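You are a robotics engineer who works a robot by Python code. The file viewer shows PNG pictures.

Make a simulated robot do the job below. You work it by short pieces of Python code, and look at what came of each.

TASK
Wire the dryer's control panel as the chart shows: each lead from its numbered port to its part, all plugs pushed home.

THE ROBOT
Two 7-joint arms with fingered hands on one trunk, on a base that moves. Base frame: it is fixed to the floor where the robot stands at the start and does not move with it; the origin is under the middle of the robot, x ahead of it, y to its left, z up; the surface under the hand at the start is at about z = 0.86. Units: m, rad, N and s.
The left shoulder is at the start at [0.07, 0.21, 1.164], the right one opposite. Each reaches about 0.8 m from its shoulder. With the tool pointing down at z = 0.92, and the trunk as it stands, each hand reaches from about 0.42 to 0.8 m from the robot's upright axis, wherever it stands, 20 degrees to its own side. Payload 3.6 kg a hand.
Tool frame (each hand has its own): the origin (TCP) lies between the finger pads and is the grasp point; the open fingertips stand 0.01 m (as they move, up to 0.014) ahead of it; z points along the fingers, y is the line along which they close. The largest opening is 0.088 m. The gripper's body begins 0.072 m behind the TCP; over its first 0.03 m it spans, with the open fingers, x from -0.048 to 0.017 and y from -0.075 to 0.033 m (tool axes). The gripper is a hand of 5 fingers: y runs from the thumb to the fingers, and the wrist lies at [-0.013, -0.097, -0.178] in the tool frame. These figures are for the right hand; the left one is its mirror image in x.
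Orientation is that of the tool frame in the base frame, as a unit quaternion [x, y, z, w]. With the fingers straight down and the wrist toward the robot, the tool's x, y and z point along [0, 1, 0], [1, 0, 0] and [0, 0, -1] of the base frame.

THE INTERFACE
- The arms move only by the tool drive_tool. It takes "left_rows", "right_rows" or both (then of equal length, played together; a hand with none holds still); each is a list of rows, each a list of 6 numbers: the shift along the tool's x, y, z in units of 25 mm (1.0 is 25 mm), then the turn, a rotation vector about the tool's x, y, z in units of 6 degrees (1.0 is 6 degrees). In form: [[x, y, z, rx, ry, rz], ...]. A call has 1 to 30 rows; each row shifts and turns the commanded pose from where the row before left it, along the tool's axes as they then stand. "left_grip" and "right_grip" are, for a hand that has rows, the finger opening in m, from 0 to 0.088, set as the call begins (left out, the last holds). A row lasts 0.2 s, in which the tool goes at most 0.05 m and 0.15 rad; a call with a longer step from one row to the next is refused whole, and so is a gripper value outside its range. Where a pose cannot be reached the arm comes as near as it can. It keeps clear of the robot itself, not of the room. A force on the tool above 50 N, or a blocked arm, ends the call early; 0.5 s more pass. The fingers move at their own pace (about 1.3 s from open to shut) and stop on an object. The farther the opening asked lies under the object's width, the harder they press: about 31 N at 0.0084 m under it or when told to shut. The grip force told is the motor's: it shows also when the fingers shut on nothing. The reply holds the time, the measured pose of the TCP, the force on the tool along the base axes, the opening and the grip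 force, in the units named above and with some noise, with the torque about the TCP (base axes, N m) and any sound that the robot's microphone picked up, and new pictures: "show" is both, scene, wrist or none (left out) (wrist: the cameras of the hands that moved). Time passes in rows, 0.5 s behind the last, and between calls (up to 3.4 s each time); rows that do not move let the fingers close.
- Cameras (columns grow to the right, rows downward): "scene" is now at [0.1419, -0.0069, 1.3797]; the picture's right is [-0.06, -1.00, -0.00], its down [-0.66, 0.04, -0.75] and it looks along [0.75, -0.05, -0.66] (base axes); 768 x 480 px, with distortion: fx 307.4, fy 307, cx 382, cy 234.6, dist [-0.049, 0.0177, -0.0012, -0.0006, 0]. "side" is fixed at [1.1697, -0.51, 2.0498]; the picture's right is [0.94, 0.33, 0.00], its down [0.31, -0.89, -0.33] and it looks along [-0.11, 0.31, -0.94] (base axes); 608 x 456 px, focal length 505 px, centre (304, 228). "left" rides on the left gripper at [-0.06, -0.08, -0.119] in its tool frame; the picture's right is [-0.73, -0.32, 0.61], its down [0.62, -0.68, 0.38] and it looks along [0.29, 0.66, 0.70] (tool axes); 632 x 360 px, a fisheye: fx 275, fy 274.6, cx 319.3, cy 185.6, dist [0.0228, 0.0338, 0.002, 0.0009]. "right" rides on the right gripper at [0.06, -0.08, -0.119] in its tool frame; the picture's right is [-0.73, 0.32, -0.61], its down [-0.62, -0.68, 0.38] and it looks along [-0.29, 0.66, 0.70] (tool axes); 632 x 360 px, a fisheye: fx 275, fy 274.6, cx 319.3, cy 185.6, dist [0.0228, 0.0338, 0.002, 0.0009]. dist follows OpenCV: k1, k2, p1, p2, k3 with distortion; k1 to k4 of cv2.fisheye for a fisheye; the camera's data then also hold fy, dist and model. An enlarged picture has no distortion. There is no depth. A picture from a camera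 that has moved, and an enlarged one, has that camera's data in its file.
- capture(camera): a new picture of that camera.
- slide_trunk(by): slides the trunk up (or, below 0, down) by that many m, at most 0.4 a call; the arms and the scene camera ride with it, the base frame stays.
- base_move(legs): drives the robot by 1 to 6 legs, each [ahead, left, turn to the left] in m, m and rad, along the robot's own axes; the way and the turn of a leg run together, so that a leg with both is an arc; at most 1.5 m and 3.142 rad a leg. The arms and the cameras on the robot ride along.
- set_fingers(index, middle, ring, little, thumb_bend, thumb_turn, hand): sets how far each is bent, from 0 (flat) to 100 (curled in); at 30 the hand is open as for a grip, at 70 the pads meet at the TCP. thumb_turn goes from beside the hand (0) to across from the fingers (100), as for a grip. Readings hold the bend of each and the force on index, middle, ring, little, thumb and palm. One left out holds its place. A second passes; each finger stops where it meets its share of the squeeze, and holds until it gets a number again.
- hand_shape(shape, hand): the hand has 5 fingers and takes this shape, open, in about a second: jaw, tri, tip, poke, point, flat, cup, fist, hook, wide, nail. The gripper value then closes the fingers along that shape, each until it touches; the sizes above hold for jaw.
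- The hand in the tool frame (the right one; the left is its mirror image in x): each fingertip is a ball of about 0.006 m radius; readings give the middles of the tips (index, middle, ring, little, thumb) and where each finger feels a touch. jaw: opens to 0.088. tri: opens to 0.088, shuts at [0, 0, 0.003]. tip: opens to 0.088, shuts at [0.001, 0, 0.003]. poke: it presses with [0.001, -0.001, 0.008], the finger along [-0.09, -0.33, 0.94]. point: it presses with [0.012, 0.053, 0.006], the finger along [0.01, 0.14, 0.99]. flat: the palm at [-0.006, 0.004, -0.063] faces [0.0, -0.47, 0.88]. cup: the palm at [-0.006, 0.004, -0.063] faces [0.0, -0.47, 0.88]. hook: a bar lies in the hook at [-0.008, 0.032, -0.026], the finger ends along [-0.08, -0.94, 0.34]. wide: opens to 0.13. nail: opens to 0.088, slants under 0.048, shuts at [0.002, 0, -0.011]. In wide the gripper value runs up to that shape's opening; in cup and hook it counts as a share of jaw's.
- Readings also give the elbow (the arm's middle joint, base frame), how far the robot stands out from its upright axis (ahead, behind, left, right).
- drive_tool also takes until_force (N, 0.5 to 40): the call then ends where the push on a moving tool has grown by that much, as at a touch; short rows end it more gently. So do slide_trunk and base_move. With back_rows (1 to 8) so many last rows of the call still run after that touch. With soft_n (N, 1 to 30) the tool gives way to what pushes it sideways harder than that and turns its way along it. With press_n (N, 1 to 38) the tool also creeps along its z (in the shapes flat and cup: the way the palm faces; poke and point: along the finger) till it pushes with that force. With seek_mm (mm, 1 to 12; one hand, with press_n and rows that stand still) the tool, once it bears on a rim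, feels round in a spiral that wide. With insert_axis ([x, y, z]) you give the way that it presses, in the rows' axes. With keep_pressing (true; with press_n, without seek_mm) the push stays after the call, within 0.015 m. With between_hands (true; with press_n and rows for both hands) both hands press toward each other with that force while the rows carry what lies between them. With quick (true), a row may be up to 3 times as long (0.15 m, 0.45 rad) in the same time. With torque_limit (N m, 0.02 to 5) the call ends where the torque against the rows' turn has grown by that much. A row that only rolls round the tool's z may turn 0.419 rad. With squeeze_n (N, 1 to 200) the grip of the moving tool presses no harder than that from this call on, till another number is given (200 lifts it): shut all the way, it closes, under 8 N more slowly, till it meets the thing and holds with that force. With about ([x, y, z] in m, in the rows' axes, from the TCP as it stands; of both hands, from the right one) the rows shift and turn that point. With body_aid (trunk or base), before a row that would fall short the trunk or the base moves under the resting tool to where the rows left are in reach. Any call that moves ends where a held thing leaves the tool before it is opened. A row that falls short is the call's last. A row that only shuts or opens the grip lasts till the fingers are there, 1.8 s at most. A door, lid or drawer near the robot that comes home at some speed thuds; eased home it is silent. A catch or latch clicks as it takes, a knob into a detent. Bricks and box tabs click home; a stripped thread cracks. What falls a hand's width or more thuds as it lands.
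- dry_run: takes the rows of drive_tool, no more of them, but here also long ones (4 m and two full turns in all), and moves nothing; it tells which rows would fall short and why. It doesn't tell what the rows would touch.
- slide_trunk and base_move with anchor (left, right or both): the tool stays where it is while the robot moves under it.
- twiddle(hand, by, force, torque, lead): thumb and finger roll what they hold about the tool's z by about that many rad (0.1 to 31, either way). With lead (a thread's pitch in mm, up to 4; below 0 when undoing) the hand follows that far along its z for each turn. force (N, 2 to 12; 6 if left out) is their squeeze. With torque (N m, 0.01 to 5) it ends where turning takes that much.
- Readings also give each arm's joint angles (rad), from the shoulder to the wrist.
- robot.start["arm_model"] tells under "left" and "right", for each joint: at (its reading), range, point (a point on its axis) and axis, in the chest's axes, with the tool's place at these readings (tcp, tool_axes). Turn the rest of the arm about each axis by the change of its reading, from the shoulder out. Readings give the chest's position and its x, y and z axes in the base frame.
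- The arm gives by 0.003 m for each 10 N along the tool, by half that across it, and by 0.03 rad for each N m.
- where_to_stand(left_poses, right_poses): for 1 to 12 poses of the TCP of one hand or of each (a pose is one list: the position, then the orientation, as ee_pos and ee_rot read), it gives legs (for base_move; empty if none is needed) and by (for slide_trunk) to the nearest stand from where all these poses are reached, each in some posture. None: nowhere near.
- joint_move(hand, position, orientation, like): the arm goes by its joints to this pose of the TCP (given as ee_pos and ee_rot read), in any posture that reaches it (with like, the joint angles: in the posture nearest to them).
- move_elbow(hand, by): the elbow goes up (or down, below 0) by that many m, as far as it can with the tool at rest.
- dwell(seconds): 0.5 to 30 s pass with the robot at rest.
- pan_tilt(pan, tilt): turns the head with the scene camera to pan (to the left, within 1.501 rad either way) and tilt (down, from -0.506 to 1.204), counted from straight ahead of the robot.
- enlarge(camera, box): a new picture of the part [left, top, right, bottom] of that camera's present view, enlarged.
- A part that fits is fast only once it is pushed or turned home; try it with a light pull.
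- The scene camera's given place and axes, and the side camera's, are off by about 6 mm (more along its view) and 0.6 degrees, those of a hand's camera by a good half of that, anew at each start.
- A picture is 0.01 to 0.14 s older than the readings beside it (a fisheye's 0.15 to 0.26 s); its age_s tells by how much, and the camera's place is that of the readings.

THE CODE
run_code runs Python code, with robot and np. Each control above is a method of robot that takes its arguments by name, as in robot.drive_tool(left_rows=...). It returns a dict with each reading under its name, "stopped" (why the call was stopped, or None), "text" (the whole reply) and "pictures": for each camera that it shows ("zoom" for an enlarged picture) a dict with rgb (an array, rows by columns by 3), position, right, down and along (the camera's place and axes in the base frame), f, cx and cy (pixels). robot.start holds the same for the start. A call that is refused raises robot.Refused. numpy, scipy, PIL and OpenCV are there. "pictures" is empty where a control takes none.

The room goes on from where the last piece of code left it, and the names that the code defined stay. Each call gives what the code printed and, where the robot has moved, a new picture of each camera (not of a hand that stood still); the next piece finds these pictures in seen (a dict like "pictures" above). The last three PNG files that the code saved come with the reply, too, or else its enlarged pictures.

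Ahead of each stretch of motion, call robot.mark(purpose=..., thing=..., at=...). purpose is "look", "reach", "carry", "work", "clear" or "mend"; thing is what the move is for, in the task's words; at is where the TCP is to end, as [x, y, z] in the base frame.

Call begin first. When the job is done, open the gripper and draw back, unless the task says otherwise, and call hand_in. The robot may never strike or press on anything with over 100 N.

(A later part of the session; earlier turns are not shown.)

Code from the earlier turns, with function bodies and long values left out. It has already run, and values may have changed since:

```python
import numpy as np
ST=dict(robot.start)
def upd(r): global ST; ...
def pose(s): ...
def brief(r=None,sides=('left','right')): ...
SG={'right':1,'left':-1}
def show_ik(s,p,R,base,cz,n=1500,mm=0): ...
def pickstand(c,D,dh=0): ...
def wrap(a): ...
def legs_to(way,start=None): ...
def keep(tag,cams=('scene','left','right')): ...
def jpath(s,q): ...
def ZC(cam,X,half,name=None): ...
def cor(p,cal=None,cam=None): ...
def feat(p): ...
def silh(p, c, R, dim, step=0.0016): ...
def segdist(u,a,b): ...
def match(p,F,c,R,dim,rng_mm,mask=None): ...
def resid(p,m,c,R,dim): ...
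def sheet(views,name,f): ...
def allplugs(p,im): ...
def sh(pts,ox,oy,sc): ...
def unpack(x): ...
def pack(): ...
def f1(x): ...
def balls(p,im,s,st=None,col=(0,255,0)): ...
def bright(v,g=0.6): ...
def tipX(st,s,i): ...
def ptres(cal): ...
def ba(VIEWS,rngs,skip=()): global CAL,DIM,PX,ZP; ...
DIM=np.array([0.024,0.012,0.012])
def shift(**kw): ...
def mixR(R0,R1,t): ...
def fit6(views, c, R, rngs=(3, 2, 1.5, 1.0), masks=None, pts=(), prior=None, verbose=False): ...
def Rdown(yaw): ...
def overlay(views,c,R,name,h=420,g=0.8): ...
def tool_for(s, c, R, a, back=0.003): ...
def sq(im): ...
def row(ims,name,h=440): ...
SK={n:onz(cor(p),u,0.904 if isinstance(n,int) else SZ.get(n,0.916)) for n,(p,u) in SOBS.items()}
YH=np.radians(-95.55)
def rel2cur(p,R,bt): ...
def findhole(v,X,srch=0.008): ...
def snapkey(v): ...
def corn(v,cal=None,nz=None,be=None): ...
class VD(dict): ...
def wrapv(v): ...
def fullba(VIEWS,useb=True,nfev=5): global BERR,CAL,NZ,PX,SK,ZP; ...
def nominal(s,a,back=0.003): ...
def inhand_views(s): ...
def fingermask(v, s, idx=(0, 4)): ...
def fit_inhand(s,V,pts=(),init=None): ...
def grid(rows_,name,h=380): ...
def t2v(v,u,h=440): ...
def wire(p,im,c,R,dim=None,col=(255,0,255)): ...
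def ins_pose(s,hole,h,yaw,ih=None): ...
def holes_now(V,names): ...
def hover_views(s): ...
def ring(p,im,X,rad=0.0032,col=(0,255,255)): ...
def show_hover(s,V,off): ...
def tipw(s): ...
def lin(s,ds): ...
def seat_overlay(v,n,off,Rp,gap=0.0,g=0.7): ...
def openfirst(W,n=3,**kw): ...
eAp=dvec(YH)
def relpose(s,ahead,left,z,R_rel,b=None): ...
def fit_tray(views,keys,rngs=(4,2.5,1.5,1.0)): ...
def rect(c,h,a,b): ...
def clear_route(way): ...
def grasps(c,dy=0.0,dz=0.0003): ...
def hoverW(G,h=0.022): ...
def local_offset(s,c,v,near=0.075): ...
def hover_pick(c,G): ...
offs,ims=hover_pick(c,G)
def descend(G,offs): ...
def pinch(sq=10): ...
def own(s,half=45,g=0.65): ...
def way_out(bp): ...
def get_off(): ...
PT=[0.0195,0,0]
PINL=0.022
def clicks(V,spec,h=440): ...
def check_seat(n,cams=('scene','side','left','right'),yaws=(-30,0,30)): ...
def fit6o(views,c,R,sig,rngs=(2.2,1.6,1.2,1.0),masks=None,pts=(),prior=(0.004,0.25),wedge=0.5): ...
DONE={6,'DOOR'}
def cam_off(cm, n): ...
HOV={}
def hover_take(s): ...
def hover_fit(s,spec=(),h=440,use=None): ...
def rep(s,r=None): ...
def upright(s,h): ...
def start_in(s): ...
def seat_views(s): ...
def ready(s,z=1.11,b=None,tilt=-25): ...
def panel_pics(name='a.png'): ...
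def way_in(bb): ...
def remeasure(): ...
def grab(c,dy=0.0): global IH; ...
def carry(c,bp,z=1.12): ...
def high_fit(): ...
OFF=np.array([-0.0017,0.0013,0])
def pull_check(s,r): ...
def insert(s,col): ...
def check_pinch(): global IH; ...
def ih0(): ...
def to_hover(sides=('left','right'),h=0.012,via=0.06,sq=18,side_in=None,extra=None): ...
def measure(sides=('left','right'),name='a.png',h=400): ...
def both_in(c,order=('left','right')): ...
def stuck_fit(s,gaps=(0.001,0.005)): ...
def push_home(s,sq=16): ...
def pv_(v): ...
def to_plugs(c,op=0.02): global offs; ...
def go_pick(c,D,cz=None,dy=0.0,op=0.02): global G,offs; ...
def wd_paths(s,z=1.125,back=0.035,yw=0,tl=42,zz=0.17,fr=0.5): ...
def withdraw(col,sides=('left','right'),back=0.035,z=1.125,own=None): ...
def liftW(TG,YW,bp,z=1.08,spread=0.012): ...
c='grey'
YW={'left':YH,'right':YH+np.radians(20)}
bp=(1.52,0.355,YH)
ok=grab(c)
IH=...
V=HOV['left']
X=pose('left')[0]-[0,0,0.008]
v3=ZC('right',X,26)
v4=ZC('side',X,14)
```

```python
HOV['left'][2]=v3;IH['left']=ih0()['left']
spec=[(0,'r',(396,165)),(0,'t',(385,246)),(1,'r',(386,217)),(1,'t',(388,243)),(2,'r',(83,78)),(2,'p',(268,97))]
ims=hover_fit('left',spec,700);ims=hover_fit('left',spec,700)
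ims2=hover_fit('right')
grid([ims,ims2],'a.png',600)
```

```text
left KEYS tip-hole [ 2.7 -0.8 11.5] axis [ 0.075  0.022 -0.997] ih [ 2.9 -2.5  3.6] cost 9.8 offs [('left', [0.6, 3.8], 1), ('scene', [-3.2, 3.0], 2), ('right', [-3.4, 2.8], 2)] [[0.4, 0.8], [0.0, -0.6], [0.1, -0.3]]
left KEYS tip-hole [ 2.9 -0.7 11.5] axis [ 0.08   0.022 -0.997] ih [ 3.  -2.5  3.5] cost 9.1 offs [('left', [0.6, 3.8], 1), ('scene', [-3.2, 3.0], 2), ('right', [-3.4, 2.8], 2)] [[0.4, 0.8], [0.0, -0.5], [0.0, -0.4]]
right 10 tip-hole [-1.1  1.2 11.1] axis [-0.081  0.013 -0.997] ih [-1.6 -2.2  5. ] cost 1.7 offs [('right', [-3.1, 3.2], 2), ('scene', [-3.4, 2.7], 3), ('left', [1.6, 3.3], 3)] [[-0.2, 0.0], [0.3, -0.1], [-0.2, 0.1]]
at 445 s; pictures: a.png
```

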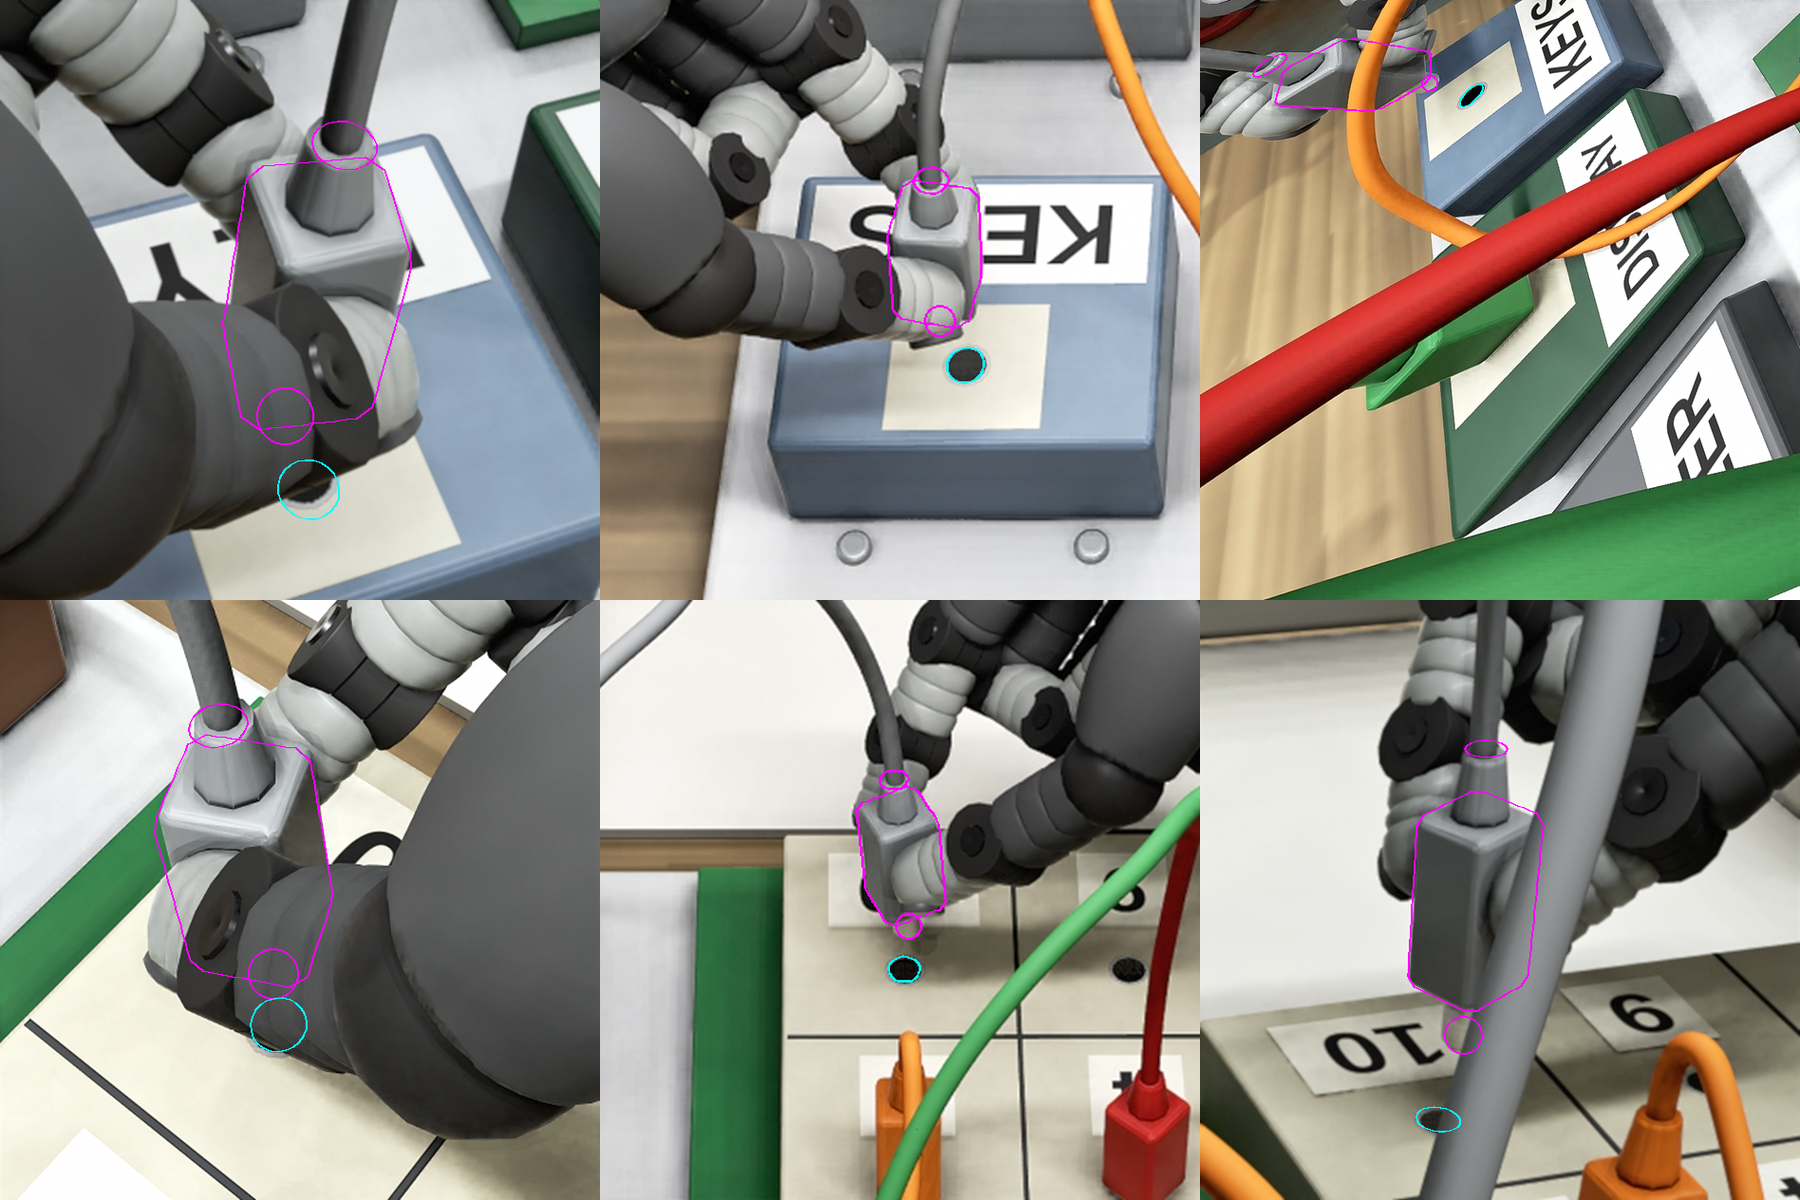

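```python
ok=both_in(c);print(ok,DONE)
```

```text
left tip-hole [ 1.2 -0.4 -5.9] F [0.3, 0.7, 1.0] grip 12.4 tips [-0.0016, 0.0096, 0.0045] [-0.001, -0.0087, 0.0029] stop stopped in row 6 (left HEARD None
  left tip-hole [  0.5  -0.7 -13.6] F [0.03, -3.84, 13.59] grip 16.3 tips [-0.0005, 0.009, 0.0026] [-0.0023, -0.0089, 0.0022] stop  HEARD snap
  left tip-hole [-0.3  2.6 -9.3] F [-1.31, -1.57, -3.94] grip 15.8 tips [-0.0016, 0.0097, 0.0036] [0.0021, -0.0086, 0.0021] stop  HEARD None
KEYS pull -3.9
  right tip-hole [-0.3  0.1 -3.6] F [0.5, -0.4, 1.7] grip 15.6 tips [0.0007, 0.0093, 0.003] [0.0011, -0.0086, 0.0007] stop stopped in row 6 (righ HEARD None
  right tip-hole [  0.2  -0.7 -11.7] F [-1.15, -1.86, 11.9] grip 15.5 tips [0.0017, 0.0086, 0.003] [0.0021, -0.0089, 0.0019] stop  HEARD snap
  right tip-hole [ 0.   1.4 -7.6] F [0.12, -1.77, -2.28] grip 16.3 tips [0.0017, 0.0086, 0.003] [-0.0001, -0.0089, 0.0023] stop  HEARD None
10 pull -2.3
True {1, 2, 'HEAT', 'TEMP', 5, 6, 4, 'DISPLAY', 3, 10, '24V', 'KEYS', 'COIN', 'DOOR'}
at 456 s; pictures: scene, right, left, side, b.png
```

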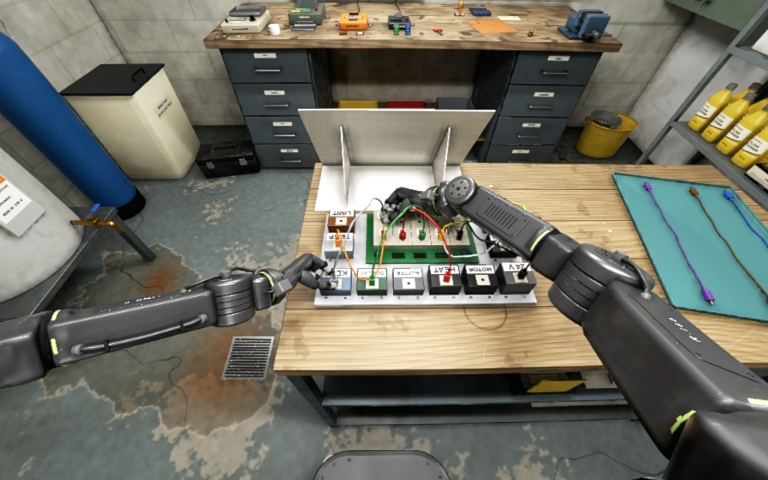

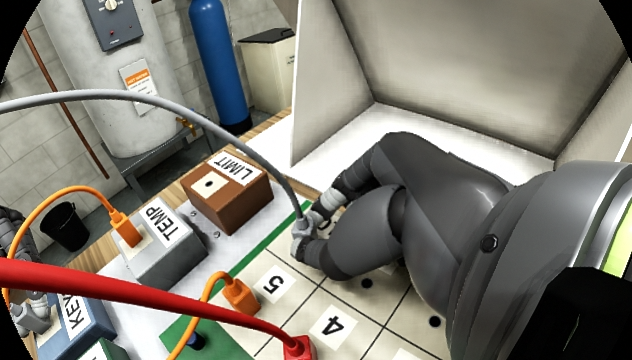

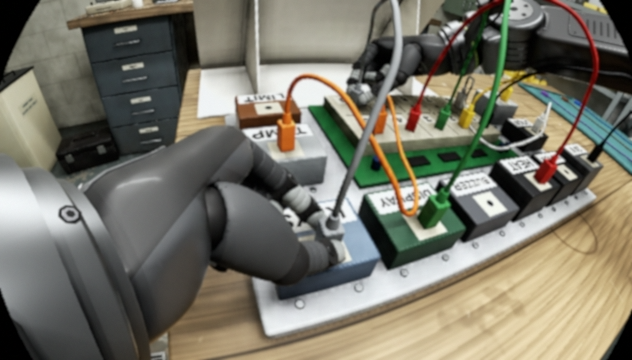

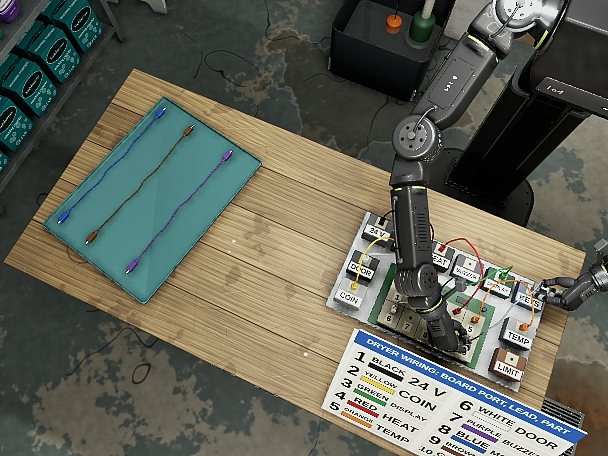

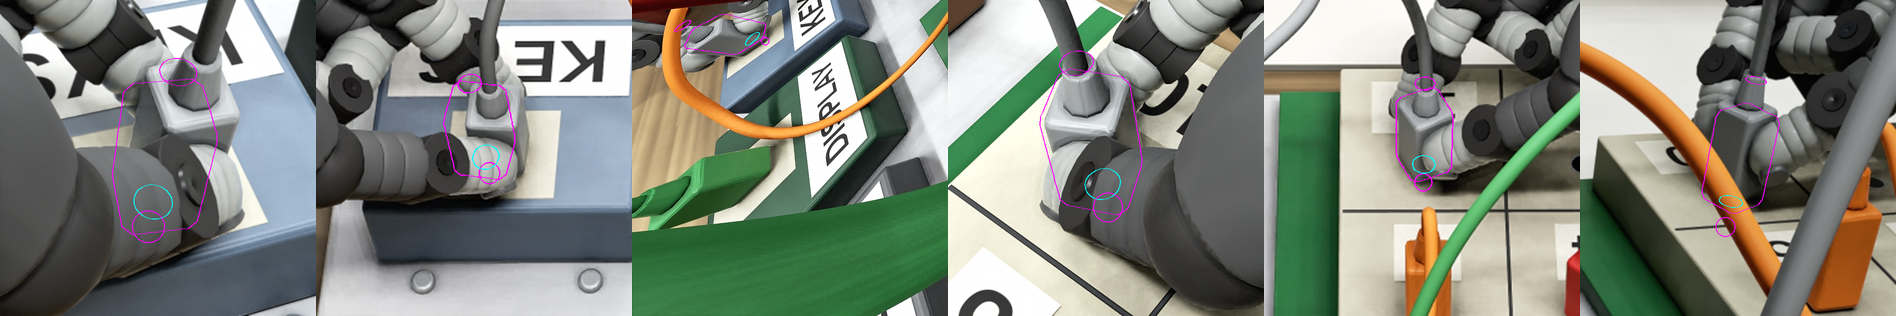

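```python
def backrow(s,z=1.125,near=0.022):
    p,R=pose(s);hz=-R[:,2]*[1,1,0];hz/=np.linalg.norm(hz);rd=ready(s,z)
    return [(p+hz*0.012+[0,0,0.035],R),(p+hz*0.022-near*eAp+[0,0,0.125],mixR(R,rd[1],0.2)),rd]
withdraw(c,own={'right':backrow('right')});panel_pics('a.png');ims=remeasure();grid([ims],'b.png',400)
```

```text
left pos [ 1.6505 -0.2303  1.1253] F [0.4, 1.3, 0.3] open 0.0239 grip 0.1 ff [0.1, 0.0, 0.1, 0.0, 0.0, 0.1] q [1.742, 0.993, -1.707, 1.824, 1.37, -0.834, 1.093]
right pos [ 1.311  -0.1973  1.1255] F [-0.5, 0.0, -0.4] open 0.0248 grip 0.1 ff [0.0, 0.1, 0.0, 0.0, 0.0, 0.0] q [1.641, 0.995, -1.576, 1.82, 1.342, -0.892, 1.066]
t 461.4 base [1.5348, 0.3634, -1.666] chest [1.5362, 0.3604, 1.2552]
('right', 'blue') moved [ 0. -0.] hd -106.5; ('right', 'brown') moved [0. 0.] hd -106.7; ('right', 'purple') moved [ 0. -0.] hd -105.4; ('left', 'blue') moved [0. 0.] hd 72.9; ('left', 'brown') moved [ 0. -0.] hd 73.5; ('left', 'purple') moved [ 0.  -0.1] hd 73.1;
at 461 s; pictures: scene, right, left, side, a.png, b.png
```

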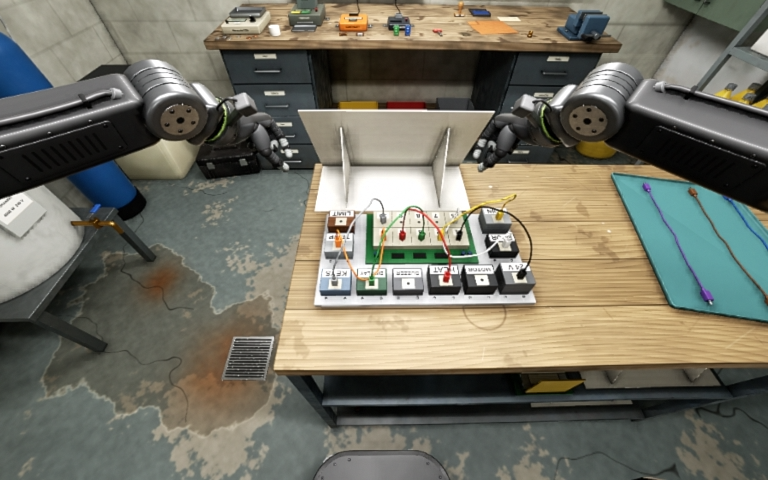

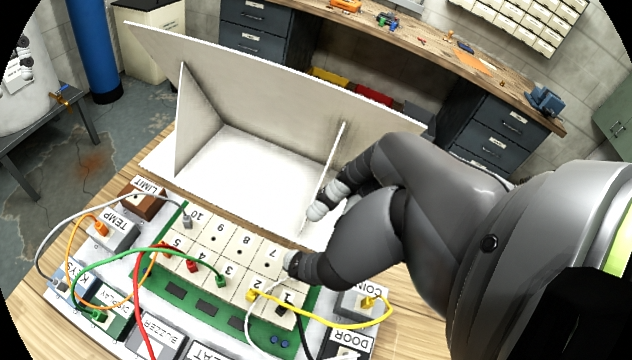

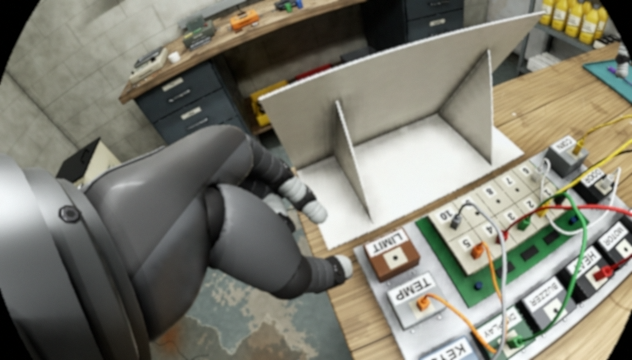

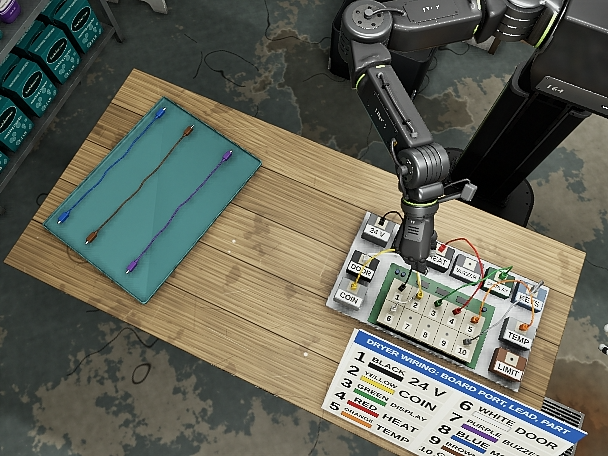

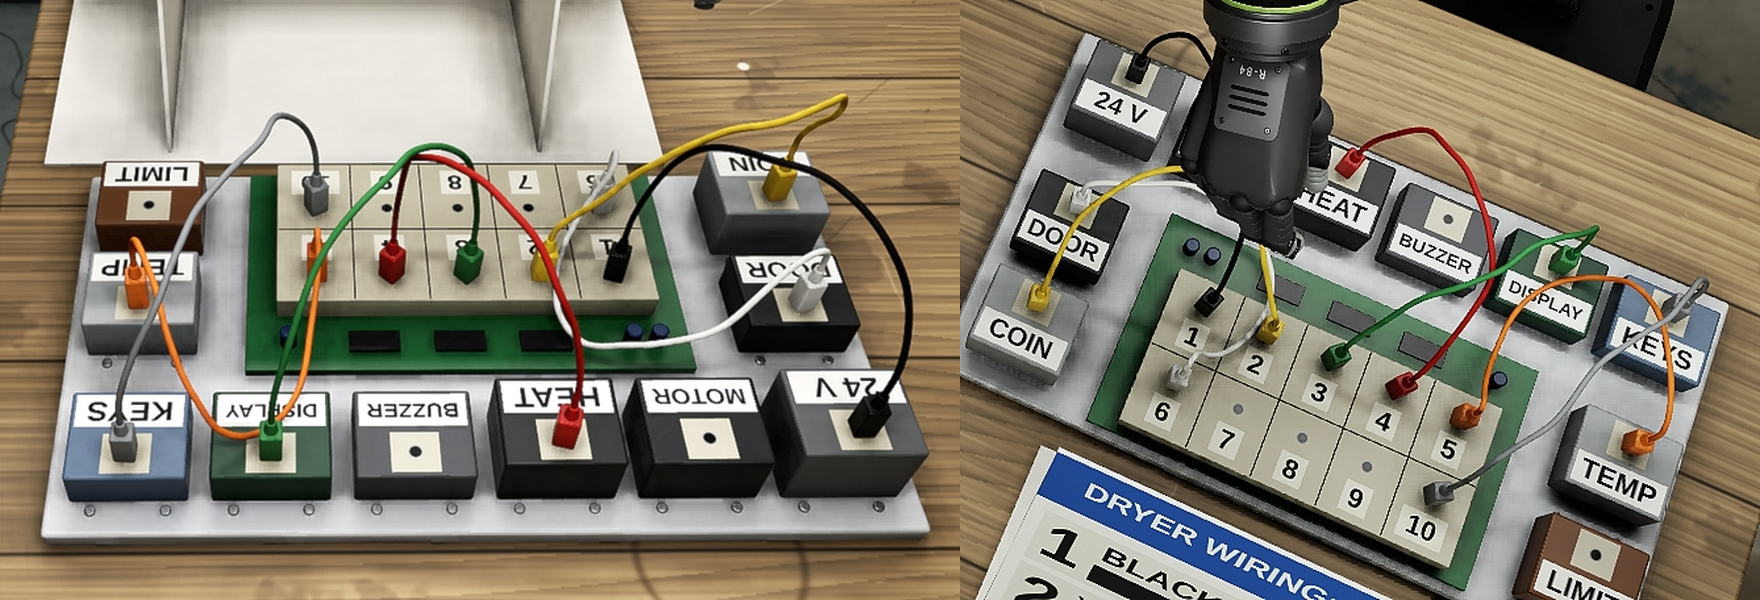

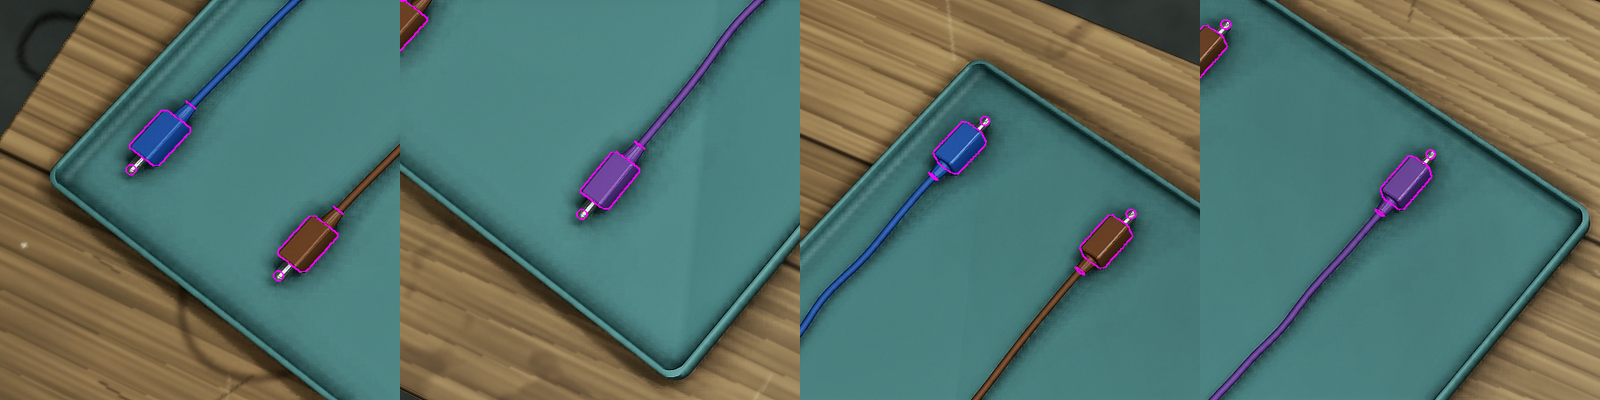

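```python
IH=ih0()
for b_,cz in[((1.50,0.355,YH),1.255),((1.51,0.375,YH),1.255)]:
  for s,n,y_ in(('right',9,20),('left','LIMIT',0)):
    p,R=ins_pose(s,SK[n],-0.014,YH+np.radians(y_));print(b_[:2],s,y_);show_ik(s,p,R,b_,cz,300,0.4)
c='brown';ims=go_pick(c,0.585,1.325,0.0,op=0.021);grid([ims],'a.png',500)
```

```text
(1.5, 0.355) right 20
   elbow [1.21 0.07 1.07] m 0.58 [ 0.86  0.24 -0.8   0.88  1.46 -0.83 -0.02]
   elbow [1.19 0.06 1.11] m 0.73 [ 1.01  0.33 -1.23  0.88  1.85 -0.65 -0.04]
   elbow [1.19 0.02 1.18] m 0.45 [ 1.37  0.3  -2.11  0.88 -0.03  0.42  2.54]
   elbow [1.18 0.05 1.12] m 0.75 [ 1.1   0.35 -1.43  0.88  2.07 -0.57 -0.09]
   elbow [1.18 0.05 1.13] m 0.75 [ 1.1   0.35 -1.44  0.88  2.09 -0.57 -0.1 ]
(1.5, 0.355) left 0
   elbow [1.79 0.09 1.02] m 0.48 [ 0.53  0.37 -0.33  1.3   1.01 -0.93  0.31]
   elbow [1.84 0.07 1.06] m 0.73 [ 0.68  0.59 -0.76  1.3   1.25 -0.68  0.48]
   elbow [1.87 0.04 1.12] m 1.01 [ 0.98  0.73 -1.31  1.3   1.52 -0.41  0.58]
   elbow [1.87 0.03 1.14] m 1.07 [ 1.08  0.74 -1.5   1.3   1.63 -0.32  0.58]
   elbow [1.85 0.   1.21] m 0.42 [ 1.45  0.67 -2.12  1.3  -0.01  0.08  2.58]
   elbow [1.86 0.02 1.18] m 0.75 [ 1.27  0.73 -1.81  1.3   1.94 -0.18  0.45]
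(1.51, 0.375) right 20
   elbow [1.22 0.07 1.11] m 0.63 [ 1.03  0.23 -1.12  0.67  1.88 -0.74 -0.19]
   elbow [1.22 0.04 1.17] m 0.46 [ 1.33  0.22 -2.09  0.67 -0.04  0.55  2.54]
   elbow [1.22 0.06 1.12] m 0.63 [ 1.06  0.24 -1.21  0.67  1.97 -0.72 -0.21]
   elbow [1.22 0.06 1.13] m 0.63 [ 1.11  0.26 -1.38  0.67  2.16 -0.67 -0.25]
(1.51, 0.375) left 0
   elbow [1.83 0.07 1.07] m 0.74 [ 0.75  0.53 -0.8   1.18  1.29 -0.67  0.42]
   elbow [1.86 0.05 1.12] m 0.99 [ 1.01  0.65 -1.32  1.18  1.61 -0.42  0.48]
   elbow [1.86 0.04 1.14] m 1.06 [ 1.09  0.66 -1.48  1.18  1.73 -0.35  0.46]
   elbow [1.84 0.01 1.21] m 0.43 [ 1.44  0.6  -2.14  1.18  0.06  0.13  2.56]
   elbow [1.86 0.03 1.16] m 0.87 [ 1.21  0.66 -1.7   1.18  1.96 -0.25  0.37]
[ 0.043  0.016 -0.288] {'leg': 0.098, 'tub': 0.169, 'shelf': 0.039, 'top': 0.083}
None [0.1175, 0.3929, -0.727]
{'leg': 0.138, 'tub': 0.638, 'shelf': 0.035, 'top': 0.117}
None [0.045, 0.0122, -0.293] None
left pos [0.6549 0.0198 0.8965] F [-0.6, 0.0, -0.2] open 0.021 grip 0.0 ff [0.1, 0.0, 0.1, 0.0, 0.1, 0.0] q [1.292, 0.202, -2.182, 1.192, 0.581, -1.368, 1.279]
right pos [ 0.5525 -0.3212  0.8955] F [0.5, -0.1, 0.5] open 0.0231 grip 0.1 ff [0.1, 0.1, 0.0, 0.0, 0.0, 0.0] q [1.236, 0.197, -2.086, 1.164, 0.522, -1.408, 1.225]
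t 477.2 base [0.045, 0.0121, -0.293] chest [0.0448, 0.0109, 1.3234]
left offset [0.9 1.4 0.6] to go [  1.1   1.9 -23.3]
right offset [-0.8  0.2 -0.1] to go [ -1.1   0.1 -23. ]
{'right': ([0.0007, 0.0165, 0.0036], [-0.0002, -0.017, 0.0019]), 'left': ([-0.0005, 0.0164, 0.0033], [-0.0001, -0.0165, 0.003])}
at 477 s; pictures: scene, right, left, side, a.png
```

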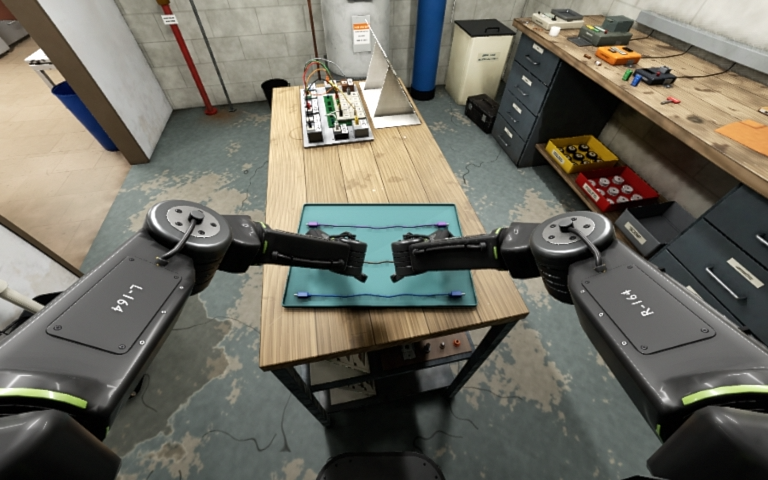

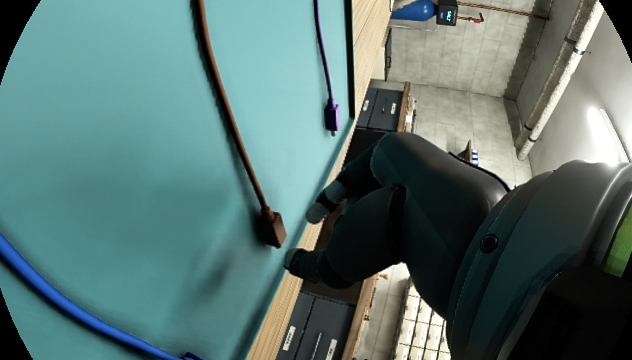

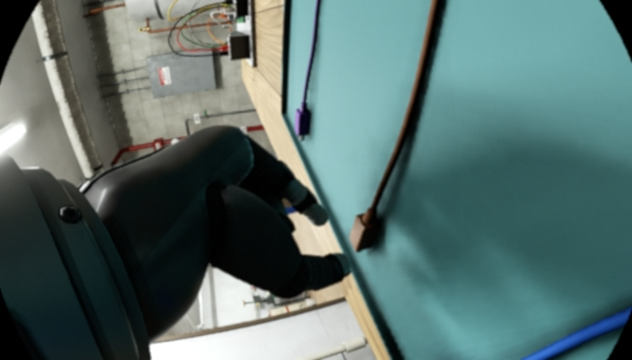

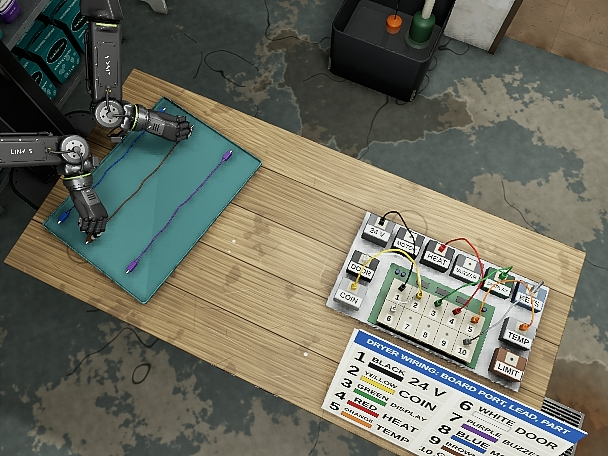

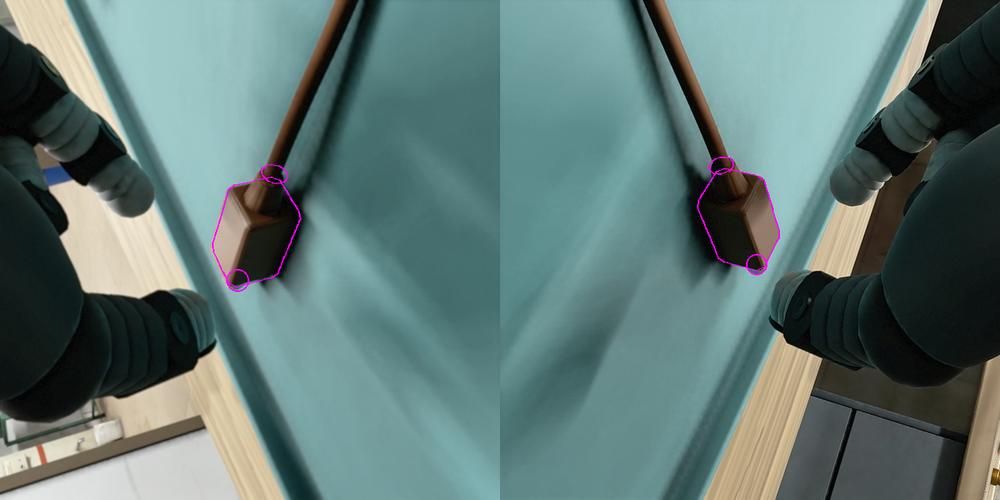

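```python
TG={'left':'LIMIT','right':9};YW={'left':YH,'right':YH+np.radians(20)};bp=(1.50,0.355,YH)
for s in SG: offs[s][2]+=0.0005
ok=grab(c);print(ok)
if ok:
    carry(c,bp,1.19);IH=ih0()
    r=upd(robot.slide_trunk(by=1.26-ST['chest position'][2]));brief(r)
    panel_pics('a.png')
    for s in SG: print(s,ST[s+'_fingertips'][0],ST[s+'_fingertips'][4],pose(s)[0].round(3))
```

```text
right left to go [-1.  -0.2 -0.4] F [0.8, 0.3, 2.8] ff [1.5, 0.0, 0.1, 0.0, 1.1, 0.0]
left left to go [-0.1 -1.5  0.4] F [0.6, 0.8, -0.1] ff [0.2, 0.1, 0.1, 0.0, 0.1, 0.0]
stop None
right open 0.0076 grip 10.4 tips [0.0005, 0.0099, 0.004] [0.0002, -0.0103, 0.0022] F [1.04, -0.3, 4.06]
left open 0.0102 grip 4.9 tips [-0.0004, 0.0103, 0.0033] [-0.0008, -0.011, 0.0021] F [0.3, -0.01, 1.37]
True
left pos [ 0.6603 -0.019   1.1911] F [0.5, 0.5, -0.3] open 0.0094 grip 4.6 ff [4.3, 0.1, 0.0, 0.0, 4.4, 0.1] q [1.7, 0.969, -1.768, 1.707, 1.632, -0.536, 0.983]
right pos [ 0.6146 -0.1845  1.1888] F [-0.2, -0.5, -0.4] open 0.0051 grip 4.4 ff [4.4, 0.0, 0.0, 0.0, 4.5, 0.0] q [1.504, 0.637, -1.496, 1.45, 1.85, -0.707, 0.565]
t 485.1 base [0.045, 0.0121, -0.293] chest [0.0462, 0.0116, 1.3231]
{'leg': 0.086, 'tub': 0.167, 'shelf': 0.041, 'top': 0.069}
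None [1.4867, 0.3648, -1.657] None
left pos [ 1.5857 -0.2511  1.1263] F [0.2, 0.2, -0.1] open 0.0078 grip 4.3 ff [4.0, 0.0, 0.0, 0.0, 4.0, 0.0] q [1.693, 0.97, -1.765, 1.707, 1.628, -0.532, 0.983]
right pos [ 1.4142 -0.2385  1.1256] F [-0.2, 0.0, 0.1] open 0.005 grip 5.0 ff [4.2, 0.1, 0.1, 0.0, 4.3, 0.0] q [1.499, 0.637, -1.494, 1.45, 1.845, -0.705, 0.565]
t 497.2 base [1.4867, 0.3648, -1.657] chest [1.4901, 0.3584, 1.2612]
right [-0.0002, 0.0104, 0.0032] [0.0, -0.0098, 0.0013] [ 1.414 -0.238  1.126]
left [-0.0004, 0.0103, 0.0033] [-0.0006, -0.0104, 0.0028] [ 1.586 -0.251  1.126]
at 497 s; pictures: scene, right, left, side, a.png
```

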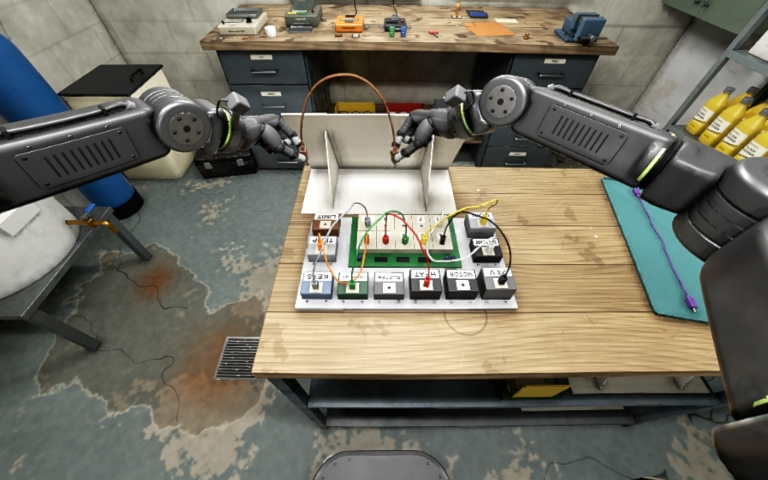

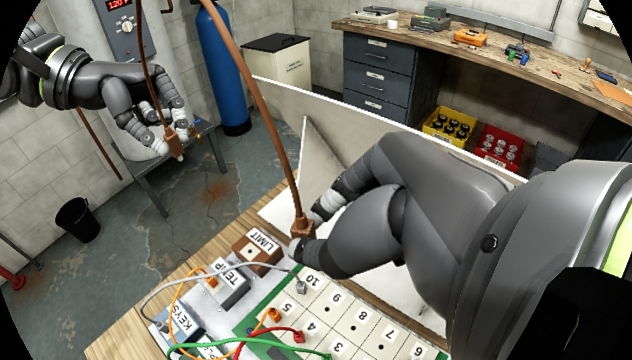

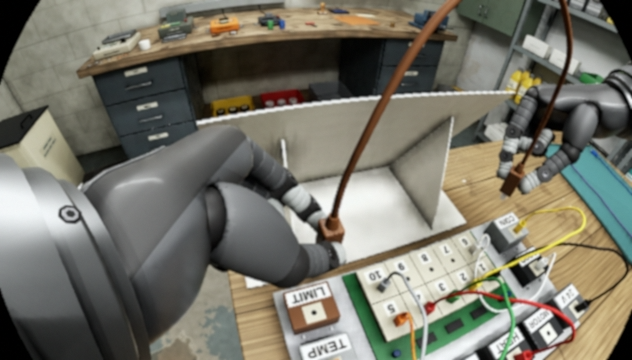

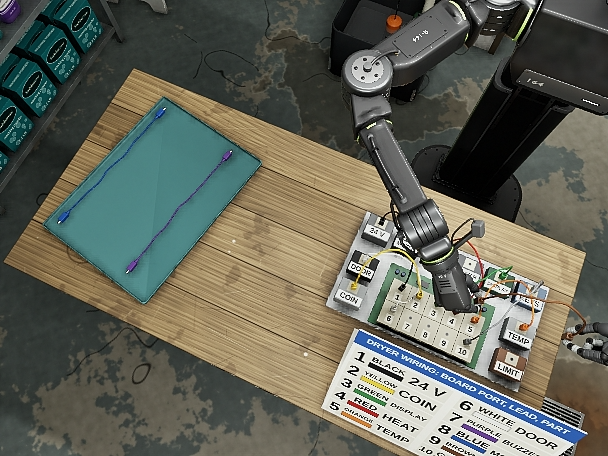

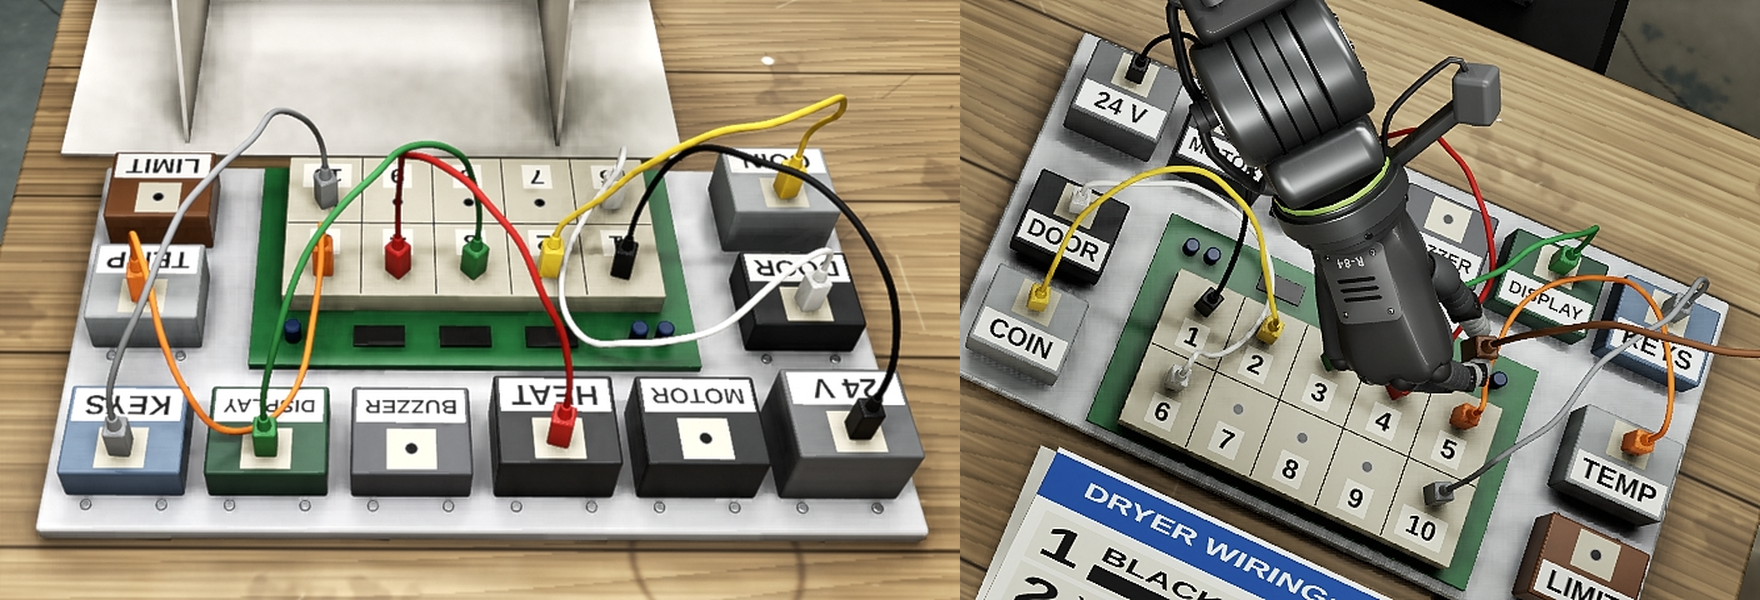

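```python
r=to_hover(extra={'right':[ins_pose('right',SK[9]+OFF-0.006*eAp,0.13,YW['right'])],'left':[ins_pose('left',SK['LIMIT']+OFF-0.012*eAp,0.12,YW['left'])]});measure(h=500)
```

```text
left pos [ 1.5777 -0.2784  0.9409] F [0.0, -0.4, -0.1] open 0.0076 grip 8.3 ff [7.2, 0.0, 0.1, 0.0, 7.1, 0.1] q [1.257, 0.77, -1.703, 1.346, 1.772, -0.262, 0.567]
right pos [ 1.4256 -0.2721  0.9314] F [-0.1, 0.5, -0.9] open 0.0059 grip 8.8 ff [8.5, 0.0, 0.0, 0.0, 8.4, 0.0] q [1.107, 0.384, -1.377, 0.977, 1.934, -0.585, 0.045]
t 506.0 base [1.4867, 0.3648, -1.657] chest [1.4899, 0.357, 1.2602]
left LIMIT tip-hole [ 2.  -1.3 12.6] axis [ 0.051  0.011 -0.999] ih [-0.   0.5  4.3] cost 1.7 offs [('left', [-1.7, 1.3], 0), ('scene', [-3.2, 2.5], 1), ('right', [-1.7, 2.8], 1)] [[0.0, -0.0], [-0.1, -0.2], [0.0, 0.3]]
right 9 tip-hole [ 0.  -0.5 11.3] axis [-0.051  0.031 -0.998] ih [-1.5 -1.9  5.8] cost 0.9 offs [('right', [-2.6, 2.5], 2), ('scene', [-3.4, 2.7], 2), ('left', [-1.7, 1.3], 0)] [[0.1, 0.1], [-0.1, -0.1], [-0.1, 0.2]]
at 506 s; pictures: scene, right, left, side, a.png
```

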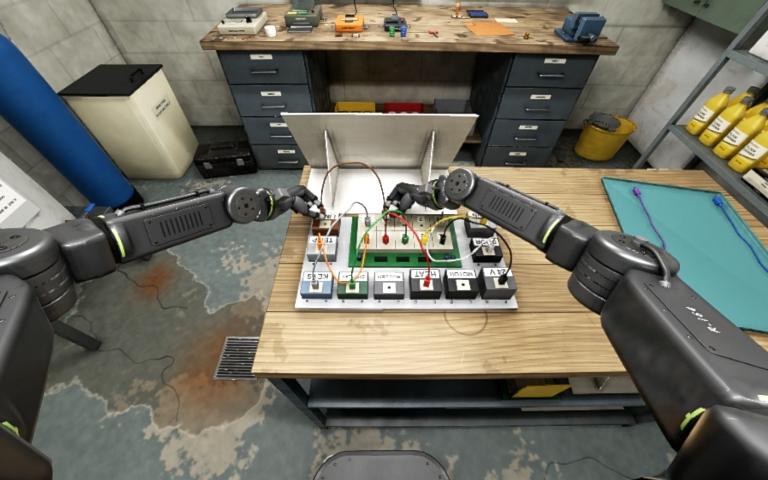

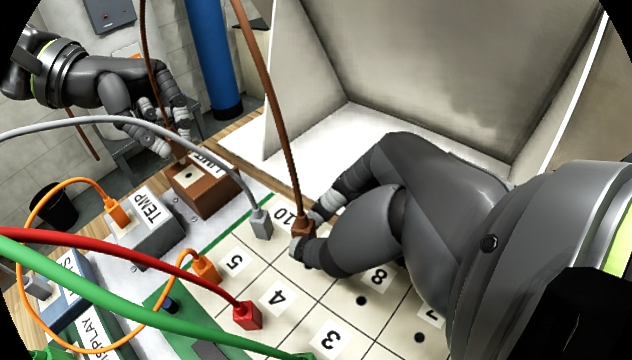

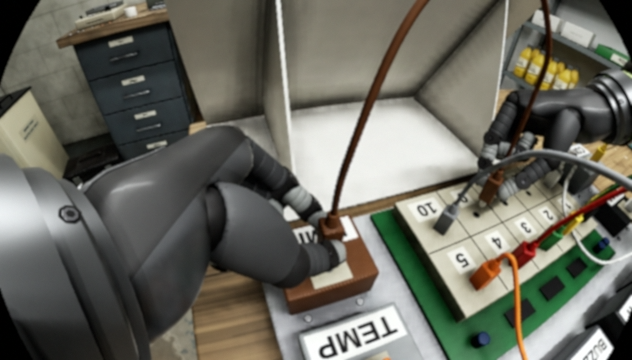

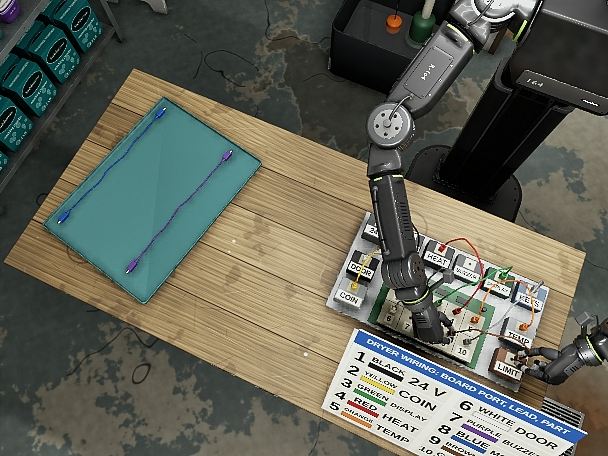

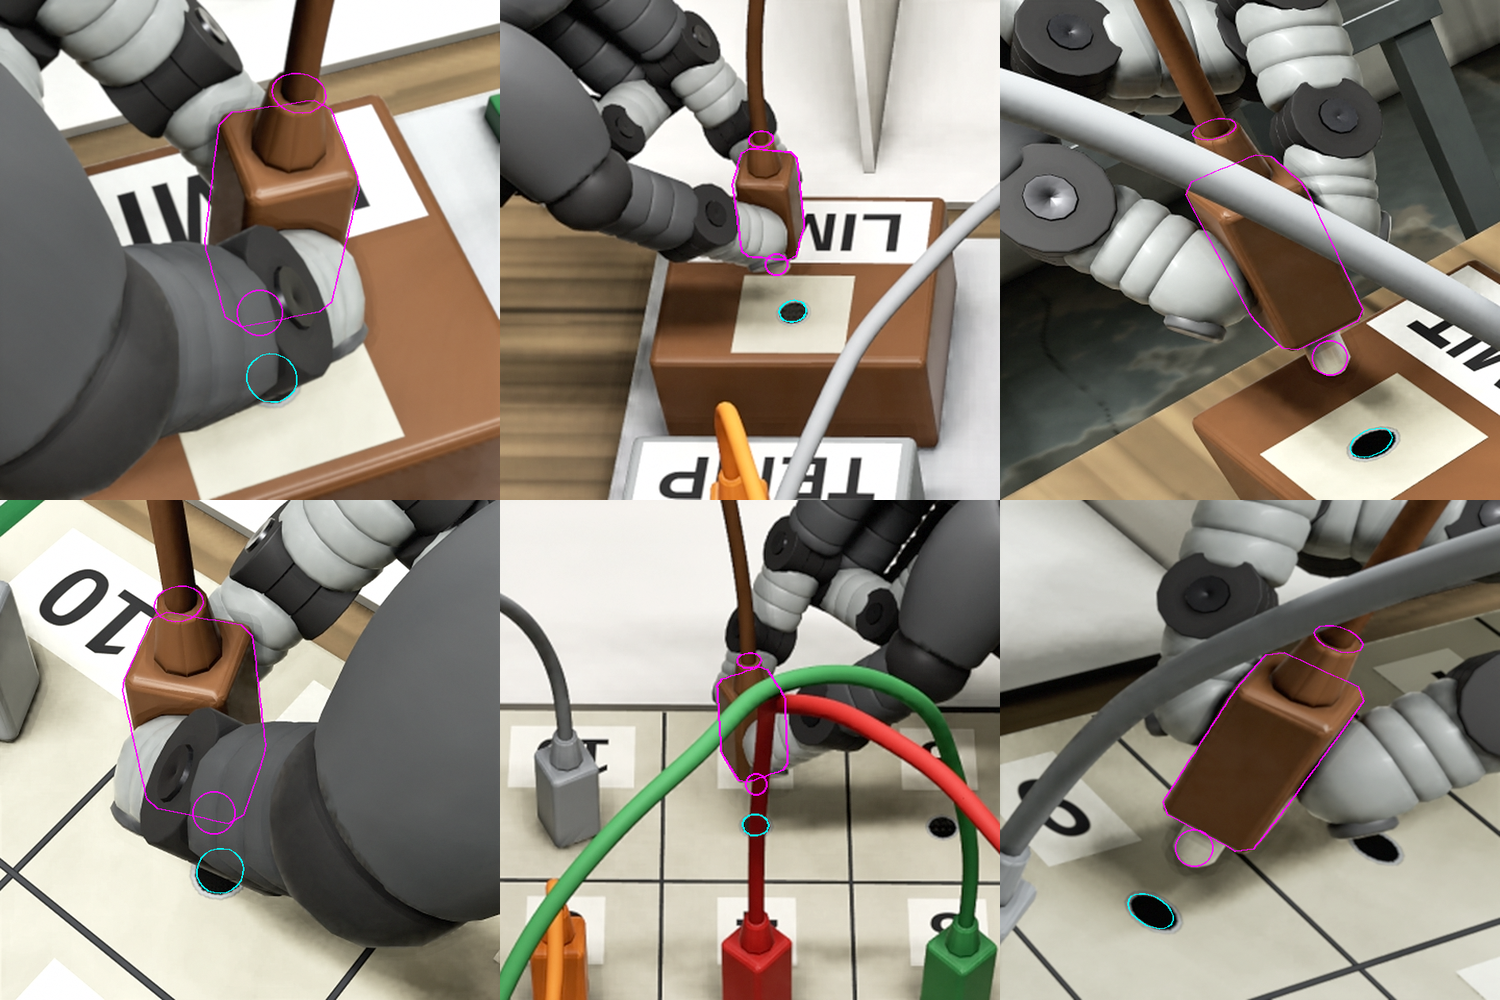

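```python
ok=both_in(c);print(ok,DONE)
```

```text
left tip-hole [-0.2  0.5 -3.8] F [0.6, -0.5, 3.7] grip 18.2 tips [-0.001, 0.0096, 0.0029] [-0.0005, -0.008, 0.0019] stop  HEARD None
  left tip-hole [  0.3  -0.6 -12.8] F [2.64, -2.05, 15.94] grip 15.9 tips [-0.0019, 0.0093, 0.0034] [-0.0036, -0.0076, 0.0024] stop  HEARD snap
  left tip-hole [ -1.   -0.2 -11.3] F [0.76, -1.46, -1.06] grip 15.6 tips [-0.0008, 0.0086, 0.003] [0.0, -0.008, 0.0023] stop  HEARD None
  left tip-hole [-1.7  1.  -9.7] F [-0.42, -0.97, -6.4] grip 16.1 tips [-0.0014, 0.0076, 0.0035] [0.0013, -0.0082, 0.0017] stop  HEARD None
LIMIT pull -6.4
  right tip-hole [-2.1 -0.1 -4.4] F [0.5, -0.9, 4.0] grip 18.3 tips [-0.0002, 0.0104, 0.0032] [0.0013, -0.0083, 0.0025] stop  HEARD None
  right tip-hole [ -1.7   1.4 -12.3] F [0.58, -0.27, 16.79] grip 16.1 tips [-0.0002, 0.0104, 0.0032] [0.0021, -0.0084, 0.0024] stop  HEARD snap
  right tip-hole [-1.7  2.6 -8.4] F [1.79, -0.24, -2.81] grip 16.2 tips [-0.0002, 0.0104, 0.0032] [-0.002, -0.0074, 0.0007] stop  HEARD None
9 pull -2.8
True {1, 2, 'HEAT', 'TEMP', 5, 6, 4, 'DISPLAY', 3, 10, 9, 'LIMIT', '24V', 'KEYS', 'COIN', 'DOOR'}
at 518 s; pictures: scene, right, left, side, b.png
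```

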